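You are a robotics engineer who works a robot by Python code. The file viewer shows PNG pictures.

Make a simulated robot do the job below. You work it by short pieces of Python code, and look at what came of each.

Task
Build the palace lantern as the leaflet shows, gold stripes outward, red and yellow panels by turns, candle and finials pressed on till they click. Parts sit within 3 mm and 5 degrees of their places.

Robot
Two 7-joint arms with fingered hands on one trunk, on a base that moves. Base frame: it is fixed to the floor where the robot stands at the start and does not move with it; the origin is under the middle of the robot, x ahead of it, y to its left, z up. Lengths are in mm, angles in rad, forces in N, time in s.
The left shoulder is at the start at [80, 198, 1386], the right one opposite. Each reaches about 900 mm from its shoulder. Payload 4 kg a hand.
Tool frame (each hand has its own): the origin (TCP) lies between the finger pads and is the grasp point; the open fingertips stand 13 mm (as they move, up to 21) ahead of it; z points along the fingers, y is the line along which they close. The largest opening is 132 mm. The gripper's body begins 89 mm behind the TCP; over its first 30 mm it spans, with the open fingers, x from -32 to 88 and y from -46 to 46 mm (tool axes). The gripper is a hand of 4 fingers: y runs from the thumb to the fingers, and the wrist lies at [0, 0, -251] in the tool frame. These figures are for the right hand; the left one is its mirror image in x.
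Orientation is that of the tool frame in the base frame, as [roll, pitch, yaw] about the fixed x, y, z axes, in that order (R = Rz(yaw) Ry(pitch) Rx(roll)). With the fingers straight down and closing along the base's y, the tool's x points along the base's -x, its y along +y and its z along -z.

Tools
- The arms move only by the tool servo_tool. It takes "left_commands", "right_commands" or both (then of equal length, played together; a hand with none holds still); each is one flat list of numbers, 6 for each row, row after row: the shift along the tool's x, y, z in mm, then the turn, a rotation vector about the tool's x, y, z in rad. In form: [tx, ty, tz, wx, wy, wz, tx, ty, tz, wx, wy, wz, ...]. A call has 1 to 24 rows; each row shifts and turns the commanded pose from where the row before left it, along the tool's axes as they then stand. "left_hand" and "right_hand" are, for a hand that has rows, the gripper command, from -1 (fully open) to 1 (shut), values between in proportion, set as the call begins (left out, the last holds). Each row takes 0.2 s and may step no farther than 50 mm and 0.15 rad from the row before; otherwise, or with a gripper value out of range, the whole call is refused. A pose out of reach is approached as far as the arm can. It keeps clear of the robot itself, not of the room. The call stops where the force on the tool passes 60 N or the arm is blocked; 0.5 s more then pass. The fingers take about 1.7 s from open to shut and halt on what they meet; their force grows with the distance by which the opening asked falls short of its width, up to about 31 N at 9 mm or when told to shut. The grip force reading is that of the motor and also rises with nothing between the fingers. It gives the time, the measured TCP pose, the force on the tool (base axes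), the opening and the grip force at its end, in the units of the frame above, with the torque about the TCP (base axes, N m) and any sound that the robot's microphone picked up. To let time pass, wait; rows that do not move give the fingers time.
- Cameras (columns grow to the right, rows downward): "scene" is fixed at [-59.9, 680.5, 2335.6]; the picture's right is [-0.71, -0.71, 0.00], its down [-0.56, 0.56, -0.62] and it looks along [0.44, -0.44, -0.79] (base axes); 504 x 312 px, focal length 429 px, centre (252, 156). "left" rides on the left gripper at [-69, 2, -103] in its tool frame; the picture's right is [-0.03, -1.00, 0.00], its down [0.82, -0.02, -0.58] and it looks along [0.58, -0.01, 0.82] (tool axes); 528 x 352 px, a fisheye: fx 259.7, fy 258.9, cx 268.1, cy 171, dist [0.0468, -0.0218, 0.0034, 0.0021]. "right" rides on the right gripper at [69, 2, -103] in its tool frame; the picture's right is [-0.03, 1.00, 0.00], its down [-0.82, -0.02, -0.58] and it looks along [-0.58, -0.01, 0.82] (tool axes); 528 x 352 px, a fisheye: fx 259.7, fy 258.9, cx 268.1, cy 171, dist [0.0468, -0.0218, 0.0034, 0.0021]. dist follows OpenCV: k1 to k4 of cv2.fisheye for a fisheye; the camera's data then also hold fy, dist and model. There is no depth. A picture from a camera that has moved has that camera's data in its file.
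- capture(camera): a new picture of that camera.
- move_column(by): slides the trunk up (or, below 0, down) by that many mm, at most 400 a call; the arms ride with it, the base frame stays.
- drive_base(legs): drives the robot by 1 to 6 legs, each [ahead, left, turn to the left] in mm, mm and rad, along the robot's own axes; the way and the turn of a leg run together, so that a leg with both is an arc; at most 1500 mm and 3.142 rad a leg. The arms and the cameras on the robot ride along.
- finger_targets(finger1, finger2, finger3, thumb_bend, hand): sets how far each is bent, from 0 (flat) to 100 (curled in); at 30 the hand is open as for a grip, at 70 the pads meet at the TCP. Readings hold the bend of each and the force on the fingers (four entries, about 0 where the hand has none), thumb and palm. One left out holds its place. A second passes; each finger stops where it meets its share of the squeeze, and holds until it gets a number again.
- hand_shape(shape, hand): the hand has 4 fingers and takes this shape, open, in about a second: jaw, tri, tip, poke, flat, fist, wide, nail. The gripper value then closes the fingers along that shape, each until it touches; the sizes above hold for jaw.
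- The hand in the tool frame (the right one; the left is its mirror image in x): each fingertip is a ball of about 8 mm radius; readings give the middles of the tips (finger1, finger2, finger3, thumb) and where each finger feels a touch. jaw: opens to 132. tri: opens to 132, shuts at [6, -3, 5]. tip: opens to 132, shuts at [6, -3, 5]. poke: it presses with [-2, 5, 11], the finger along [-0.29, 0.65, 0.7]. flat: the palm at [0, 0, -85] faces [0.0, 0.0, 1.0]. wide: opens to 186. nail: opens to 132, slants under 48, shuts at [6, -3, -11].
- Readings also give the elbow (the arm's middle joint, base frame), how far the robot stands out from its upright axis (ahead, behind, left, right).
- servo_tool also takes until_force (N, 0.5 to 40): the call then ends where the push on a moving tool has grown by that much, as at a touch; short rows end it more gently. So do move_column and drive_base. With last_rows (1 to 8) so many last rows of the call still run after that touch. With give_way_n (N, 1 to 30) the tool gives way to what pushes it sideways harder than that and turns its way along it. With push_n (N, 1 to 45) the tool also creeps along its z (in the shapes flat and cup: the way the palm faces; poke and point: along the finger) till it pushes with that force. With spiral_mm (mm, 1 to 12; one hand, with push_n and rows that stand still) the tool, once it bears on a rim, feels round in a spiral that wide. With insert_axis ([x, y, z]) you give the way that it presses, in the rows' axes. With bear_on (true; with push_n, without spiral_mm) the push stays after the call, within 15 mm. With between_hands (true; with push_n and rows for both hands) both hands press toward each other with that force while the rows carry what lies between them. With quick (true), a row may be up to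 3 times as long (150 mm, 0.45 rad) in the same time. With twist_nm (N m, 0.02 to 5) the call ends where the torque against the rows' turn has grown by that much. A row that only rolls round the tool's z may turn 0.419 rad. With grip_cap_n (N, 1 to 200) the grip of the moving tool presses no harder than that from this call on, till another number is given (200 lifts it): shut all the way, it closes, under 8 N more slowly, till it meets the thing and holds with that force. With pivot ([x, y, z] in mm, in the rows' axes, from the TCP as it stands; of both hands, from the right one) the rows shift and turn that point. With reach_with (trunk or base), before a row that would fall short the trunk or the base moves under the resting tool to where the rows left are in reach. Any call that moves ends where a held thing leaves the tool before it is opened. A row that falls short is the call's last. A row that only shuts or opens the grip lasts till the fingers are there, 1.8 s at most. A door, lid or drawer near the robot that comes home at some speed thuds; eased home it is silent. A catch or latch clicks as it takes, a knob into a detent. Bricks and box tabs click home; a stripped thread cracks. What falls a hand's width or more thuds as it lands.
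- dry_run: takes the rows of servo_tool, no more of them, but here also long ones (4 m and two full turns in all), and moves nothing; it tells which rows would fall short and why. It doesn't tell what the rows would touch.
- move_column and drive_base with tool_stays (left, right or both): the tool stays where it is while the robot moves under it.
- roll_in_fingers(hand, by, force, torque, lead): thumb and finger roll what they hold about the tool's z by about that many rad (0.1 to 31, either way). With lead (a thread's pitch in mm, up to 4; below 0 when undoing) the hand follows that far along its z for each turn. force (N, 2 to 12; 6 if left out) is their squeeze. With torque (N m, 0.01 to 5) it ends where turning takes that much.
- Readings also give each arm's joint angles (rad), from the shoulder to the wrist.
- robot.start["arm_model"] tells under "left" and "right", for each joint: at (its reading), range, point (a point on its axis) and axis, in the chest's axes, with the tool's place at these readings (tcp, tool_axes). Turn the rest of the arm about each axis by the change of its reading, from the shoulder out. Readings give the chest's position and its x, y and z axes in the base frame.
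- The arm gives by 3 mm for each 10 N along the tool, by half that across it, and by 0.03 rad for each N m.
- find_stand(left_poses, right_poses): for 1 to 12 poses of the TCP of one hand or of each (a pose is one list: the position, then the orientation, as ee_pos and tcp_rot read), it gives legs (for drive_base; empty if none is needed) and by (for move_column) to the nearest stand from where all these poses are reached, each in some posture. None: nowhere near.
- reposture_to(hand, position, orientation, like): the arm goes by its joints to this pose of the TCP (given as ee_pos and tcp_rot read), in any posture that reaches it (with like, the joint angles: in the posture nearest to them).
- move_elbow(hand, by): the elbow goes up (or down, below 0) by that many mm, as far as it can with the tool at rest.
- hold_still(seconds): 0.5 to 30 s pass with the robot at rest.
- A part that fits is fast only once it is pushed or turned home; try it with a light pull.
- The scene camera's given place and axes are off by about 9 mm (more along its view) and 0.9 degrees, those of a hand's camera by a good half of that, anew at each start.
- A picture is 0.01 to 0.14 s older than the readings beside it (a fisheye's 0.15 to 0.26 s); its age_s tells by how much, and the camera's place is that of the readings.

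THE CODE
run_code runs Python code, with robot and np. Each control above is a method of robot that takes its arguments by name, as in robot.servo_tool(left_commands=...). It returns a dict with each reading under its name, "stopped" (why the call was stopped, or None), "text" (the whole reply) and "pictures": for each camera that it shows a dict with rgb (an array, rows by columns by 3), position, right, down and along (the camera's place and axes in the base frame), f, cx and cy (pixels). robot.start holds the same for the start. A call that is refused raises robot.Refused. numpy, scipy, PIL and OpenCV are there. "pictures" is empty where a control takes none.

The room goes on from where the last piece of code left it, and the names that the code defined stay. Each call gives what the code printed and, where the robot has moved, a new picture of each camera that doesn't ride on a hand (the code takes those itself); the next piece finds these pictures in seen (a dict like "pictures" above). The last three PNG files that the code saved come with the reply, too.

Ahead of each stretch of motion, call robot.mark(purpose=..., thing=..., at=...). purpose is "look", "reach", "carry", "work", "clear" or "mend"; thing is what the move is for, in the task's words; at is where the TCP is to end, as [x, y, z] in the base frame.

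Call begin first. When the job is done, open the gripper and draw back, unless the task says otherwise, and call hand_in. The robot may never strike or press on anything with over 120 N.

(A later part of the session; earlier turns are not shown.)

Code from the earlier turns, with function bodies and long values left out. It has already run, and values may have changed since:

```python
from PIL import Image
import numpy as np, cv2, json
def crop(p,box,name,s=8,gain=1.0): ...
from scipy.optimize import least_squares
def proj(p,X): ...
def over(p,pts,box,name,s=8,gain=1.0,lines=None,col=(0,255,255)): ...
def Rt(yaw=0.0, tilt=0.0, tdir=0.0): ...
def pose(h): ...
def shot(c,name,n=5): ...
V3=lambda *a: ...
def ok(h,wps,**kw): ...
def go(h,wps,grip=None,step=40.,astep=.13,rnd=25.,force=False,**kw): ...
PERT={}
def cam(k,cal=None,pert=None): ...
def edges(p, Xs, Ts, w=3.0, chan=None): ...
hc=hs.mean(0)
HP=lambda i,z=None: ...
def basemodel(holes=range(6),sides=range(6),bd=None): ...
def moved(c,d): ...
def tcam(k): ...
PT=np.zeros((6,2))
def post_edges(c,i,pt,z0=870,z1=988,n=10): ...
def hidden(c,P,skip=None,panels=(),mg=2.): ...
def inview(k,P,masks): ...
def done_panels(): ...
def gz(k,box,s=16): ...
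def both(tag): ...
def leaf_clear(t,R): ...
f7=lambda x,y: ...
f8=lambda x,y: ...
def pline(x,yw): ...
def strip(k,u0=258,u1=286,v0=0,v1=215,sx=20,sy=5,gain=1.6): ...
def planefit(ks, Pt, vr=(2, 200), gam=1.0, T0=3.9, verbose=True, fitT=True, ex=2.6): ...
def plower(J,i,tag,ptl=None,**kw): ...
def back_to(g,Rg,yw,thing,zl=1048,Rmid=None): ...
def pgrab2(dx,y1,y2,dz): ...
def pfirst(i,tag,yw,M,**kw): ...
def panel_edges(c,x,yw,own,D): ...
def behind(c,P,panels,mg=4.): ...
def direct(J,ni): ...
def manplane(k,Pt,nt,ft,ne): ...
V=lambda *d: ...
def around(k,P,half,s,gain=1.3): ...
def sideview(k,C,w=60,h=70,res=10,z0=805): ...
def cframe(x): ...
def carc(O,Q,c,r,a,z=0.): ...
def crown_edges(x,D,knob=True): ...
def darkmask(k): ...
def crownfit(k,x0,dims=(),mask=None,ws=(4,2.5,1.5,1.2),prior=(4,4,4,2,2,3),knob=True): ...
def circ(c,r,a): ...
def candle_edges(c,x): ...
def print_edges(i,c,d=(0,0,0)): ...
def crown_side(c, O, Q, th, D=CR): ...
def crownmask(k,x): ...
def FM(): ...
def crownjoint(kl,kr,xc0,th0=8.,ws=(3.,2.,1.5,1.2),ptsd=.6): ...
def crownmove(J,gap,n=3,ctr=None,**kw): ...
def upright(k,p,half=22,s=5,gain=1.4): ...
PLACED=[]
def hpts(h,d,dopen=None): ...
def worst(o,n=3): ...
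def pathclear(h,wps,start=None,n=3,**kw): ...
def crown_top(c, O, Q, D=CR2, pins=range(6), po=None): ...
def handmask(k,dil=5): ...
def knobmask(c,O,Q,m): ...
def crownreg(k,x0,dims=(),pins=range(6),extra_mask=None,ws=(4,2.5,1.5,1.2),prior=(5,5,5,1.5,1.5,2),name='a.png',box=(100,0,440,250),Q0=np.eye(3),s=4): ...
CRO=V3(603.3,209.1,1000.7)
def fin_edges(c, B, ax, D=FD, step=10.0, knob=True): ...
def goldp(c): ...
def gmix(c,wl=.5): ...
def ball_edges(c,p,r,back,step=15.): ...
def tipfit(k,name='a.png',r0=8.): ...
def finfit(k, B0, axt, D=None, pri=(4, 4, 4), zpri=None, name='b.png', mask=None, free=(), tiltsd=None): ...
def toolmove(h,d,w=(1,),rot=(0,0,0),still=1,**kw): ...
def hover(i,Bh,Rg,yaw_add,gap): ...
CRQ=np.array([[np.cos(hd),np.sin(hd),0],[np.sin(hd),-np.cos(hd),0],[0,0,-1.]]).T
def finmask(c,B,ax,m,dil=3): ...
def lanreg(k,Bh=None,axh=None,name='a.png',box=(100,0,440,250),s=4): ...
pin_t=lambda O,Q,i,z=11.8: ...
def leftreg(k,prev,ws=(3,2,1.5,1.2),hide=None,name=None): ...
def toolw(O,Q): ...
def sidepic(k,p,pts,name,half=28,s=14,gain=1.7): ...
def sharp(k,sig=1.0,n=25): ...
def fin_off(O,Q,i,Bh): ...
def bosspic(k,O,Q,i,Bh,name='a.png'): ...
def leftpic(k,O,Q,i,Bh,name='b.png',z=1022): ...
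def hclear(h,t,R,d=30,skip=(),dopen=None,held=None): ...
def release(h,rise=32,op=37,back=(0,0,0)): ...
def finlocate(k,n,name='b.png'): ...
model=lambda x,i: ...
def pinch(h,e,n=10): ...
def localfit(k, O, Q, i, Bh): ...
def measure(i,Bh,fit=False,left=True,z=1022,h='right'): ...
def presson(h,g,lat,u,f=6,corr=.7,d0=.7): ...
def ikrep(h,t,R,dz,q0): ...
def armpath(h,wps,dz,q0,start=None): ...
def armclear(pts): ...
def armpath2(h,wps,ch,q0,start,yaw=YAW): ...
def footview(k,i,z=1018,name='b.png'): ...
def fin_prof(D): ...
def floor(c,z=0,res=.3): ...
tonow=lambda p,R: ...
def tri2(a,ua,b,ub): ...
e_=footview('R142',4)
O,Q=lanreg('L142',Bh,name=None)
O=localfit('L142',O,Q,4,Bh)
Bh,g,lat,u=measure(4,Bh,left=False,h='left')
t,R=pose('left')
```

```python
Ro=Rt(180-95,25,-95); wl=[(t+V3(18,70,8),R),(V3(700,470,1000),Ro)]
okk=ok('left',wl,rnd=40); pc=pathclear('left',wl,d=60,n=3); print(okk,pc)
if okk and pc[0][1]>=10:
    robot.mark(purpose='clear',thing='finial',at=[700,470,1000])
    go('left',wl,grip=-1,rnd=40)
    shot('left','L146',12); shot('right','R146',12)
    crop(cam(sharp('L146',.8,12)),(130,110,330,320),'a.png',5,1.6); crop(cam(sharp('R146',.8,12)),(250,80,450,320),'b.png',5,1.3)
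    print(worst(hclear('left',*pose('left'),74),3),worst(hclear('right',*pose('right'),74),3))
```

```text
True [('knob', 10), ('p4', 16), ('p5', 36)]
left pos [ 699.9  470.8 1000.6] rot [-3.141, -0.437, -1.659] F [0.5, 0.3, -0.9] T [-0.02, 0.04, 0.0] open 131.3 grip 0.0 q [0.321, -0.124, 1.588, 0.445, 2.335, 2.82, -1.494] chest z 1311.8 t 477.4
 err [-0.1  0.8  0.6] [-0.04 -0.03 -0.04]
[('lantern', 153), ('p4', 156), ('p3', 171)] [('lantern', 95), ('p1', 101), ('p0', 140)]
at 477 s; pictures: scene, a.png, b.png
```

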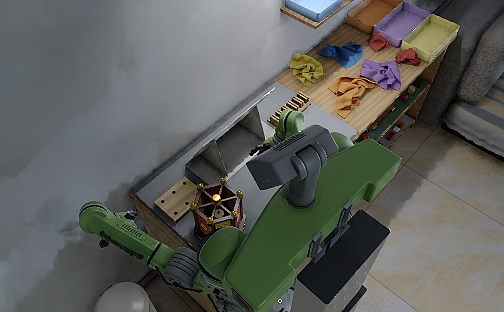

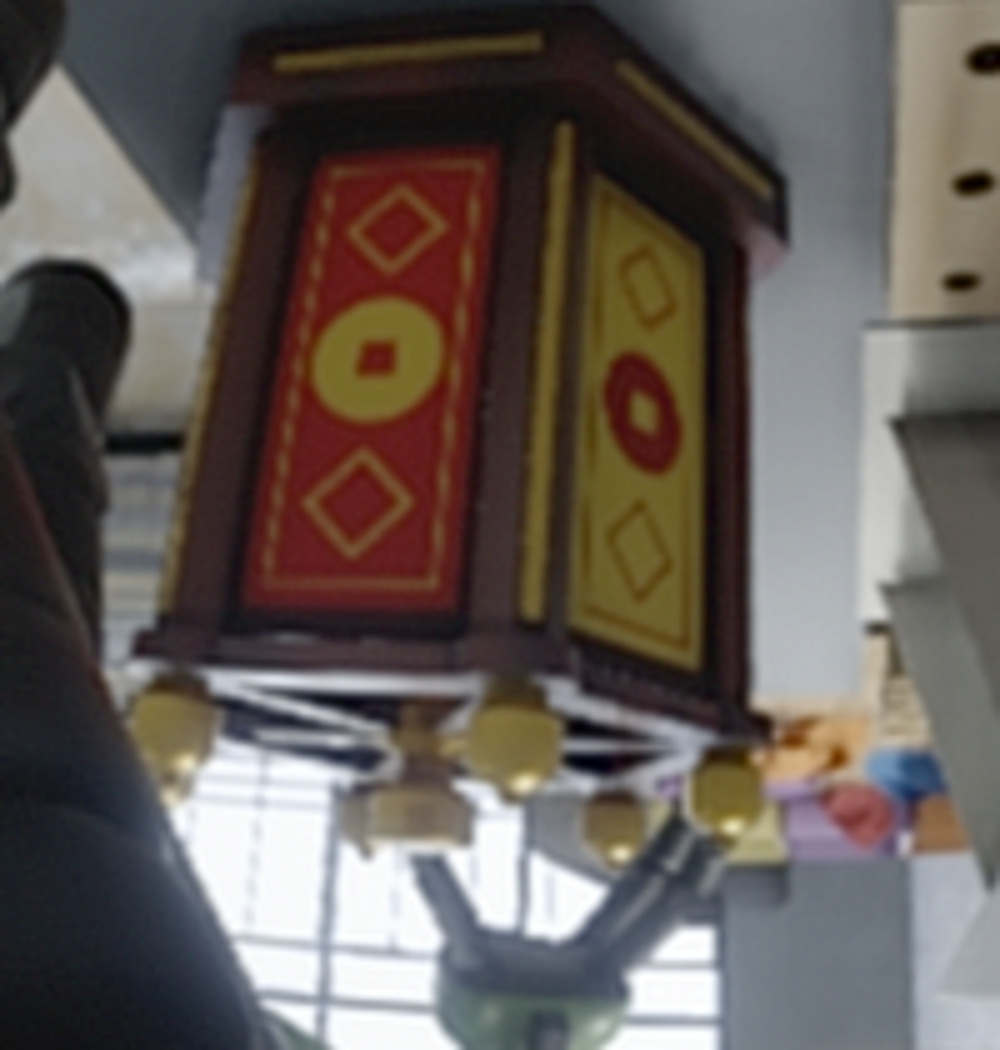

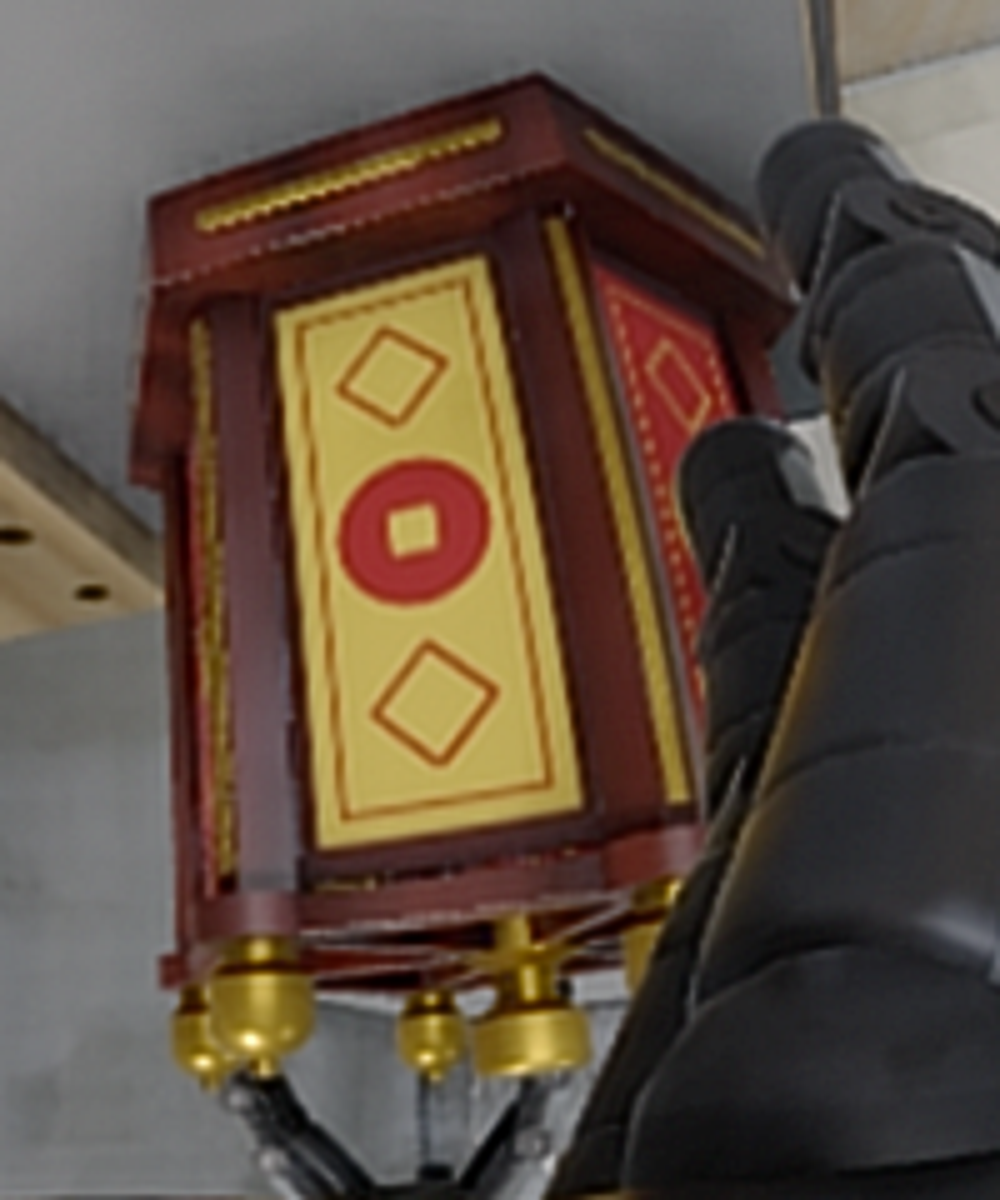

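```python
ims=[]
for k,box in(('L146',(140,215,320,300)),('R146',(270,230,420,312))):
    PERT.pop(k,None); c=cam(k); parts=[('base',None,basemodel((),range(6)))]+[('post',i,post_edges(c,i,PT*0)) for i in range(6)]+[('crown',None,crown_side(c,CRO,CRQ,8.))]
    P=[];T=[]; m=handmask(k,3)
    for n,i,(p,t_) in parts:
        a=inview(k,p,m)
        if n!='crown': a&=~hidden(c,p,i,done_panels())&~behind(c,p,done_panels())
        P.append(p[a]);T.append(t_[a])
    P,T=np.concatenate(P),np.concatenate(T); x=np.zeros(6)
    for w in(4,3,2,1.5):
        e=edges(moved(c,x),P,T,w=w)
        x=least_squares(lambda x:np.r_[((proj(moved(c,x),P)-e[0])*e[1]).sum(1)*np.minimum(1,e[2]/12)/.4,x/np.array([3.]*3+[6.]*3)],x,loss='cauchy').x
    c2=moved(c,x); F=np.concatenate([fin_edges(c2,HP(i,1000.7)+V3(.3,0,0),V3(0,0,1),step=20.)[0] for i in range(6)])
    im=over(c2,np.r_[F,P],box,None,7,1.5).rotate(180); ims.append(np.array(im.resize((1200,int(im.height*1200/im.width))))); print(k,x)
Image.fromarray(np.concatenate(ims,0)).save('a.png')
s=shot('scene','S146',8); crop(s,(140,150,280,260),'b.png',8,1.3)
```

```text
L146 [ -1.7    6.25  -8.35 -28.43   4.87   6.02]
R146 [ 3.5  -1.85 -1.94  8.14  7.27  9.39]
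at 477 s; pictures: a.png, b.png
```

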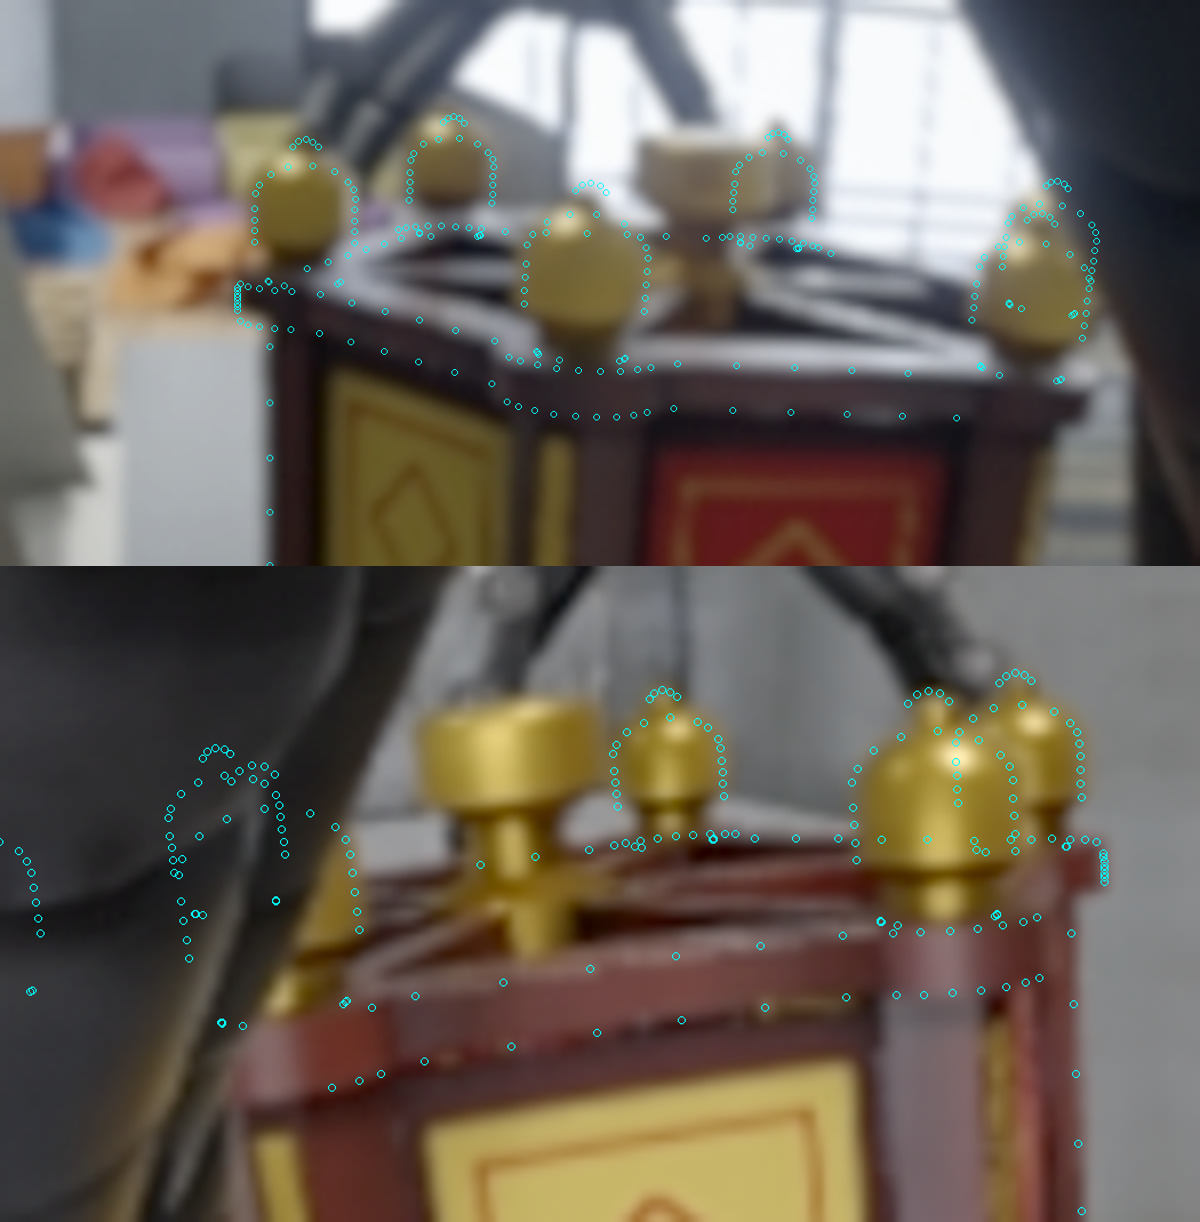

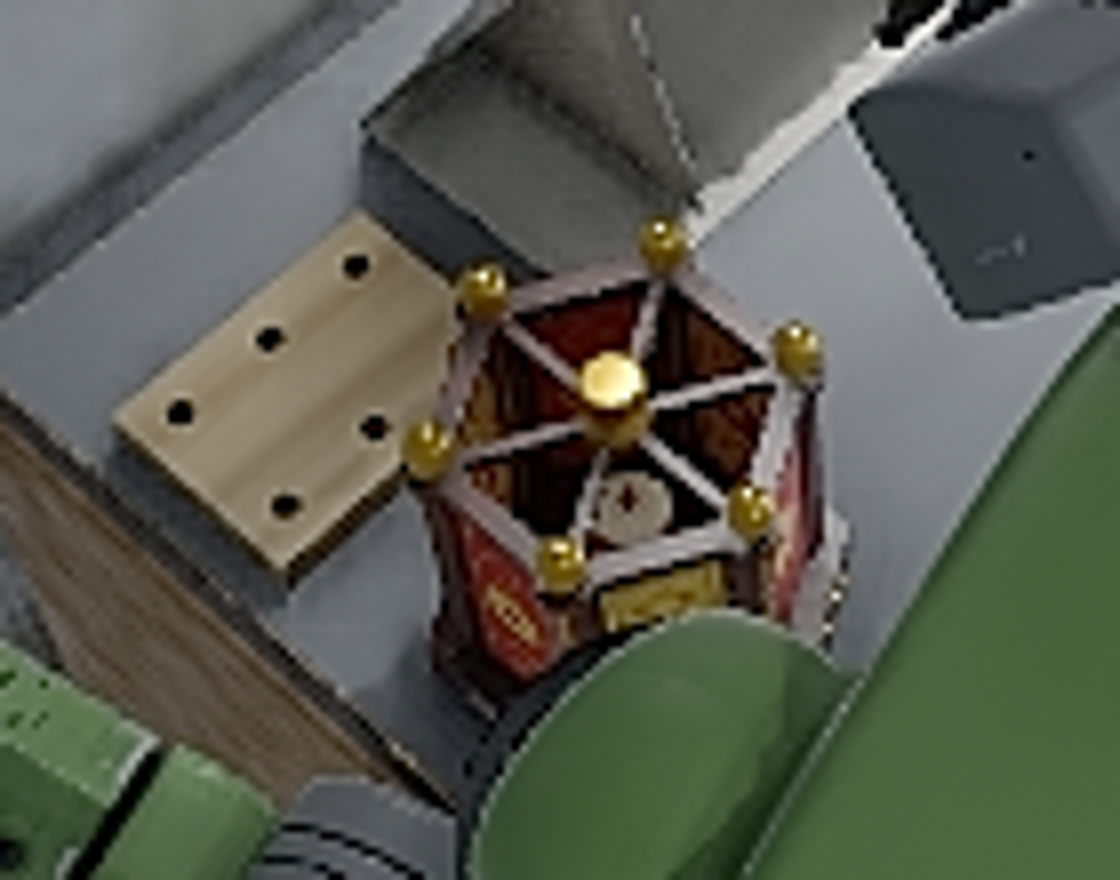

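Request:
hand_in()

```text
Handed in.
```

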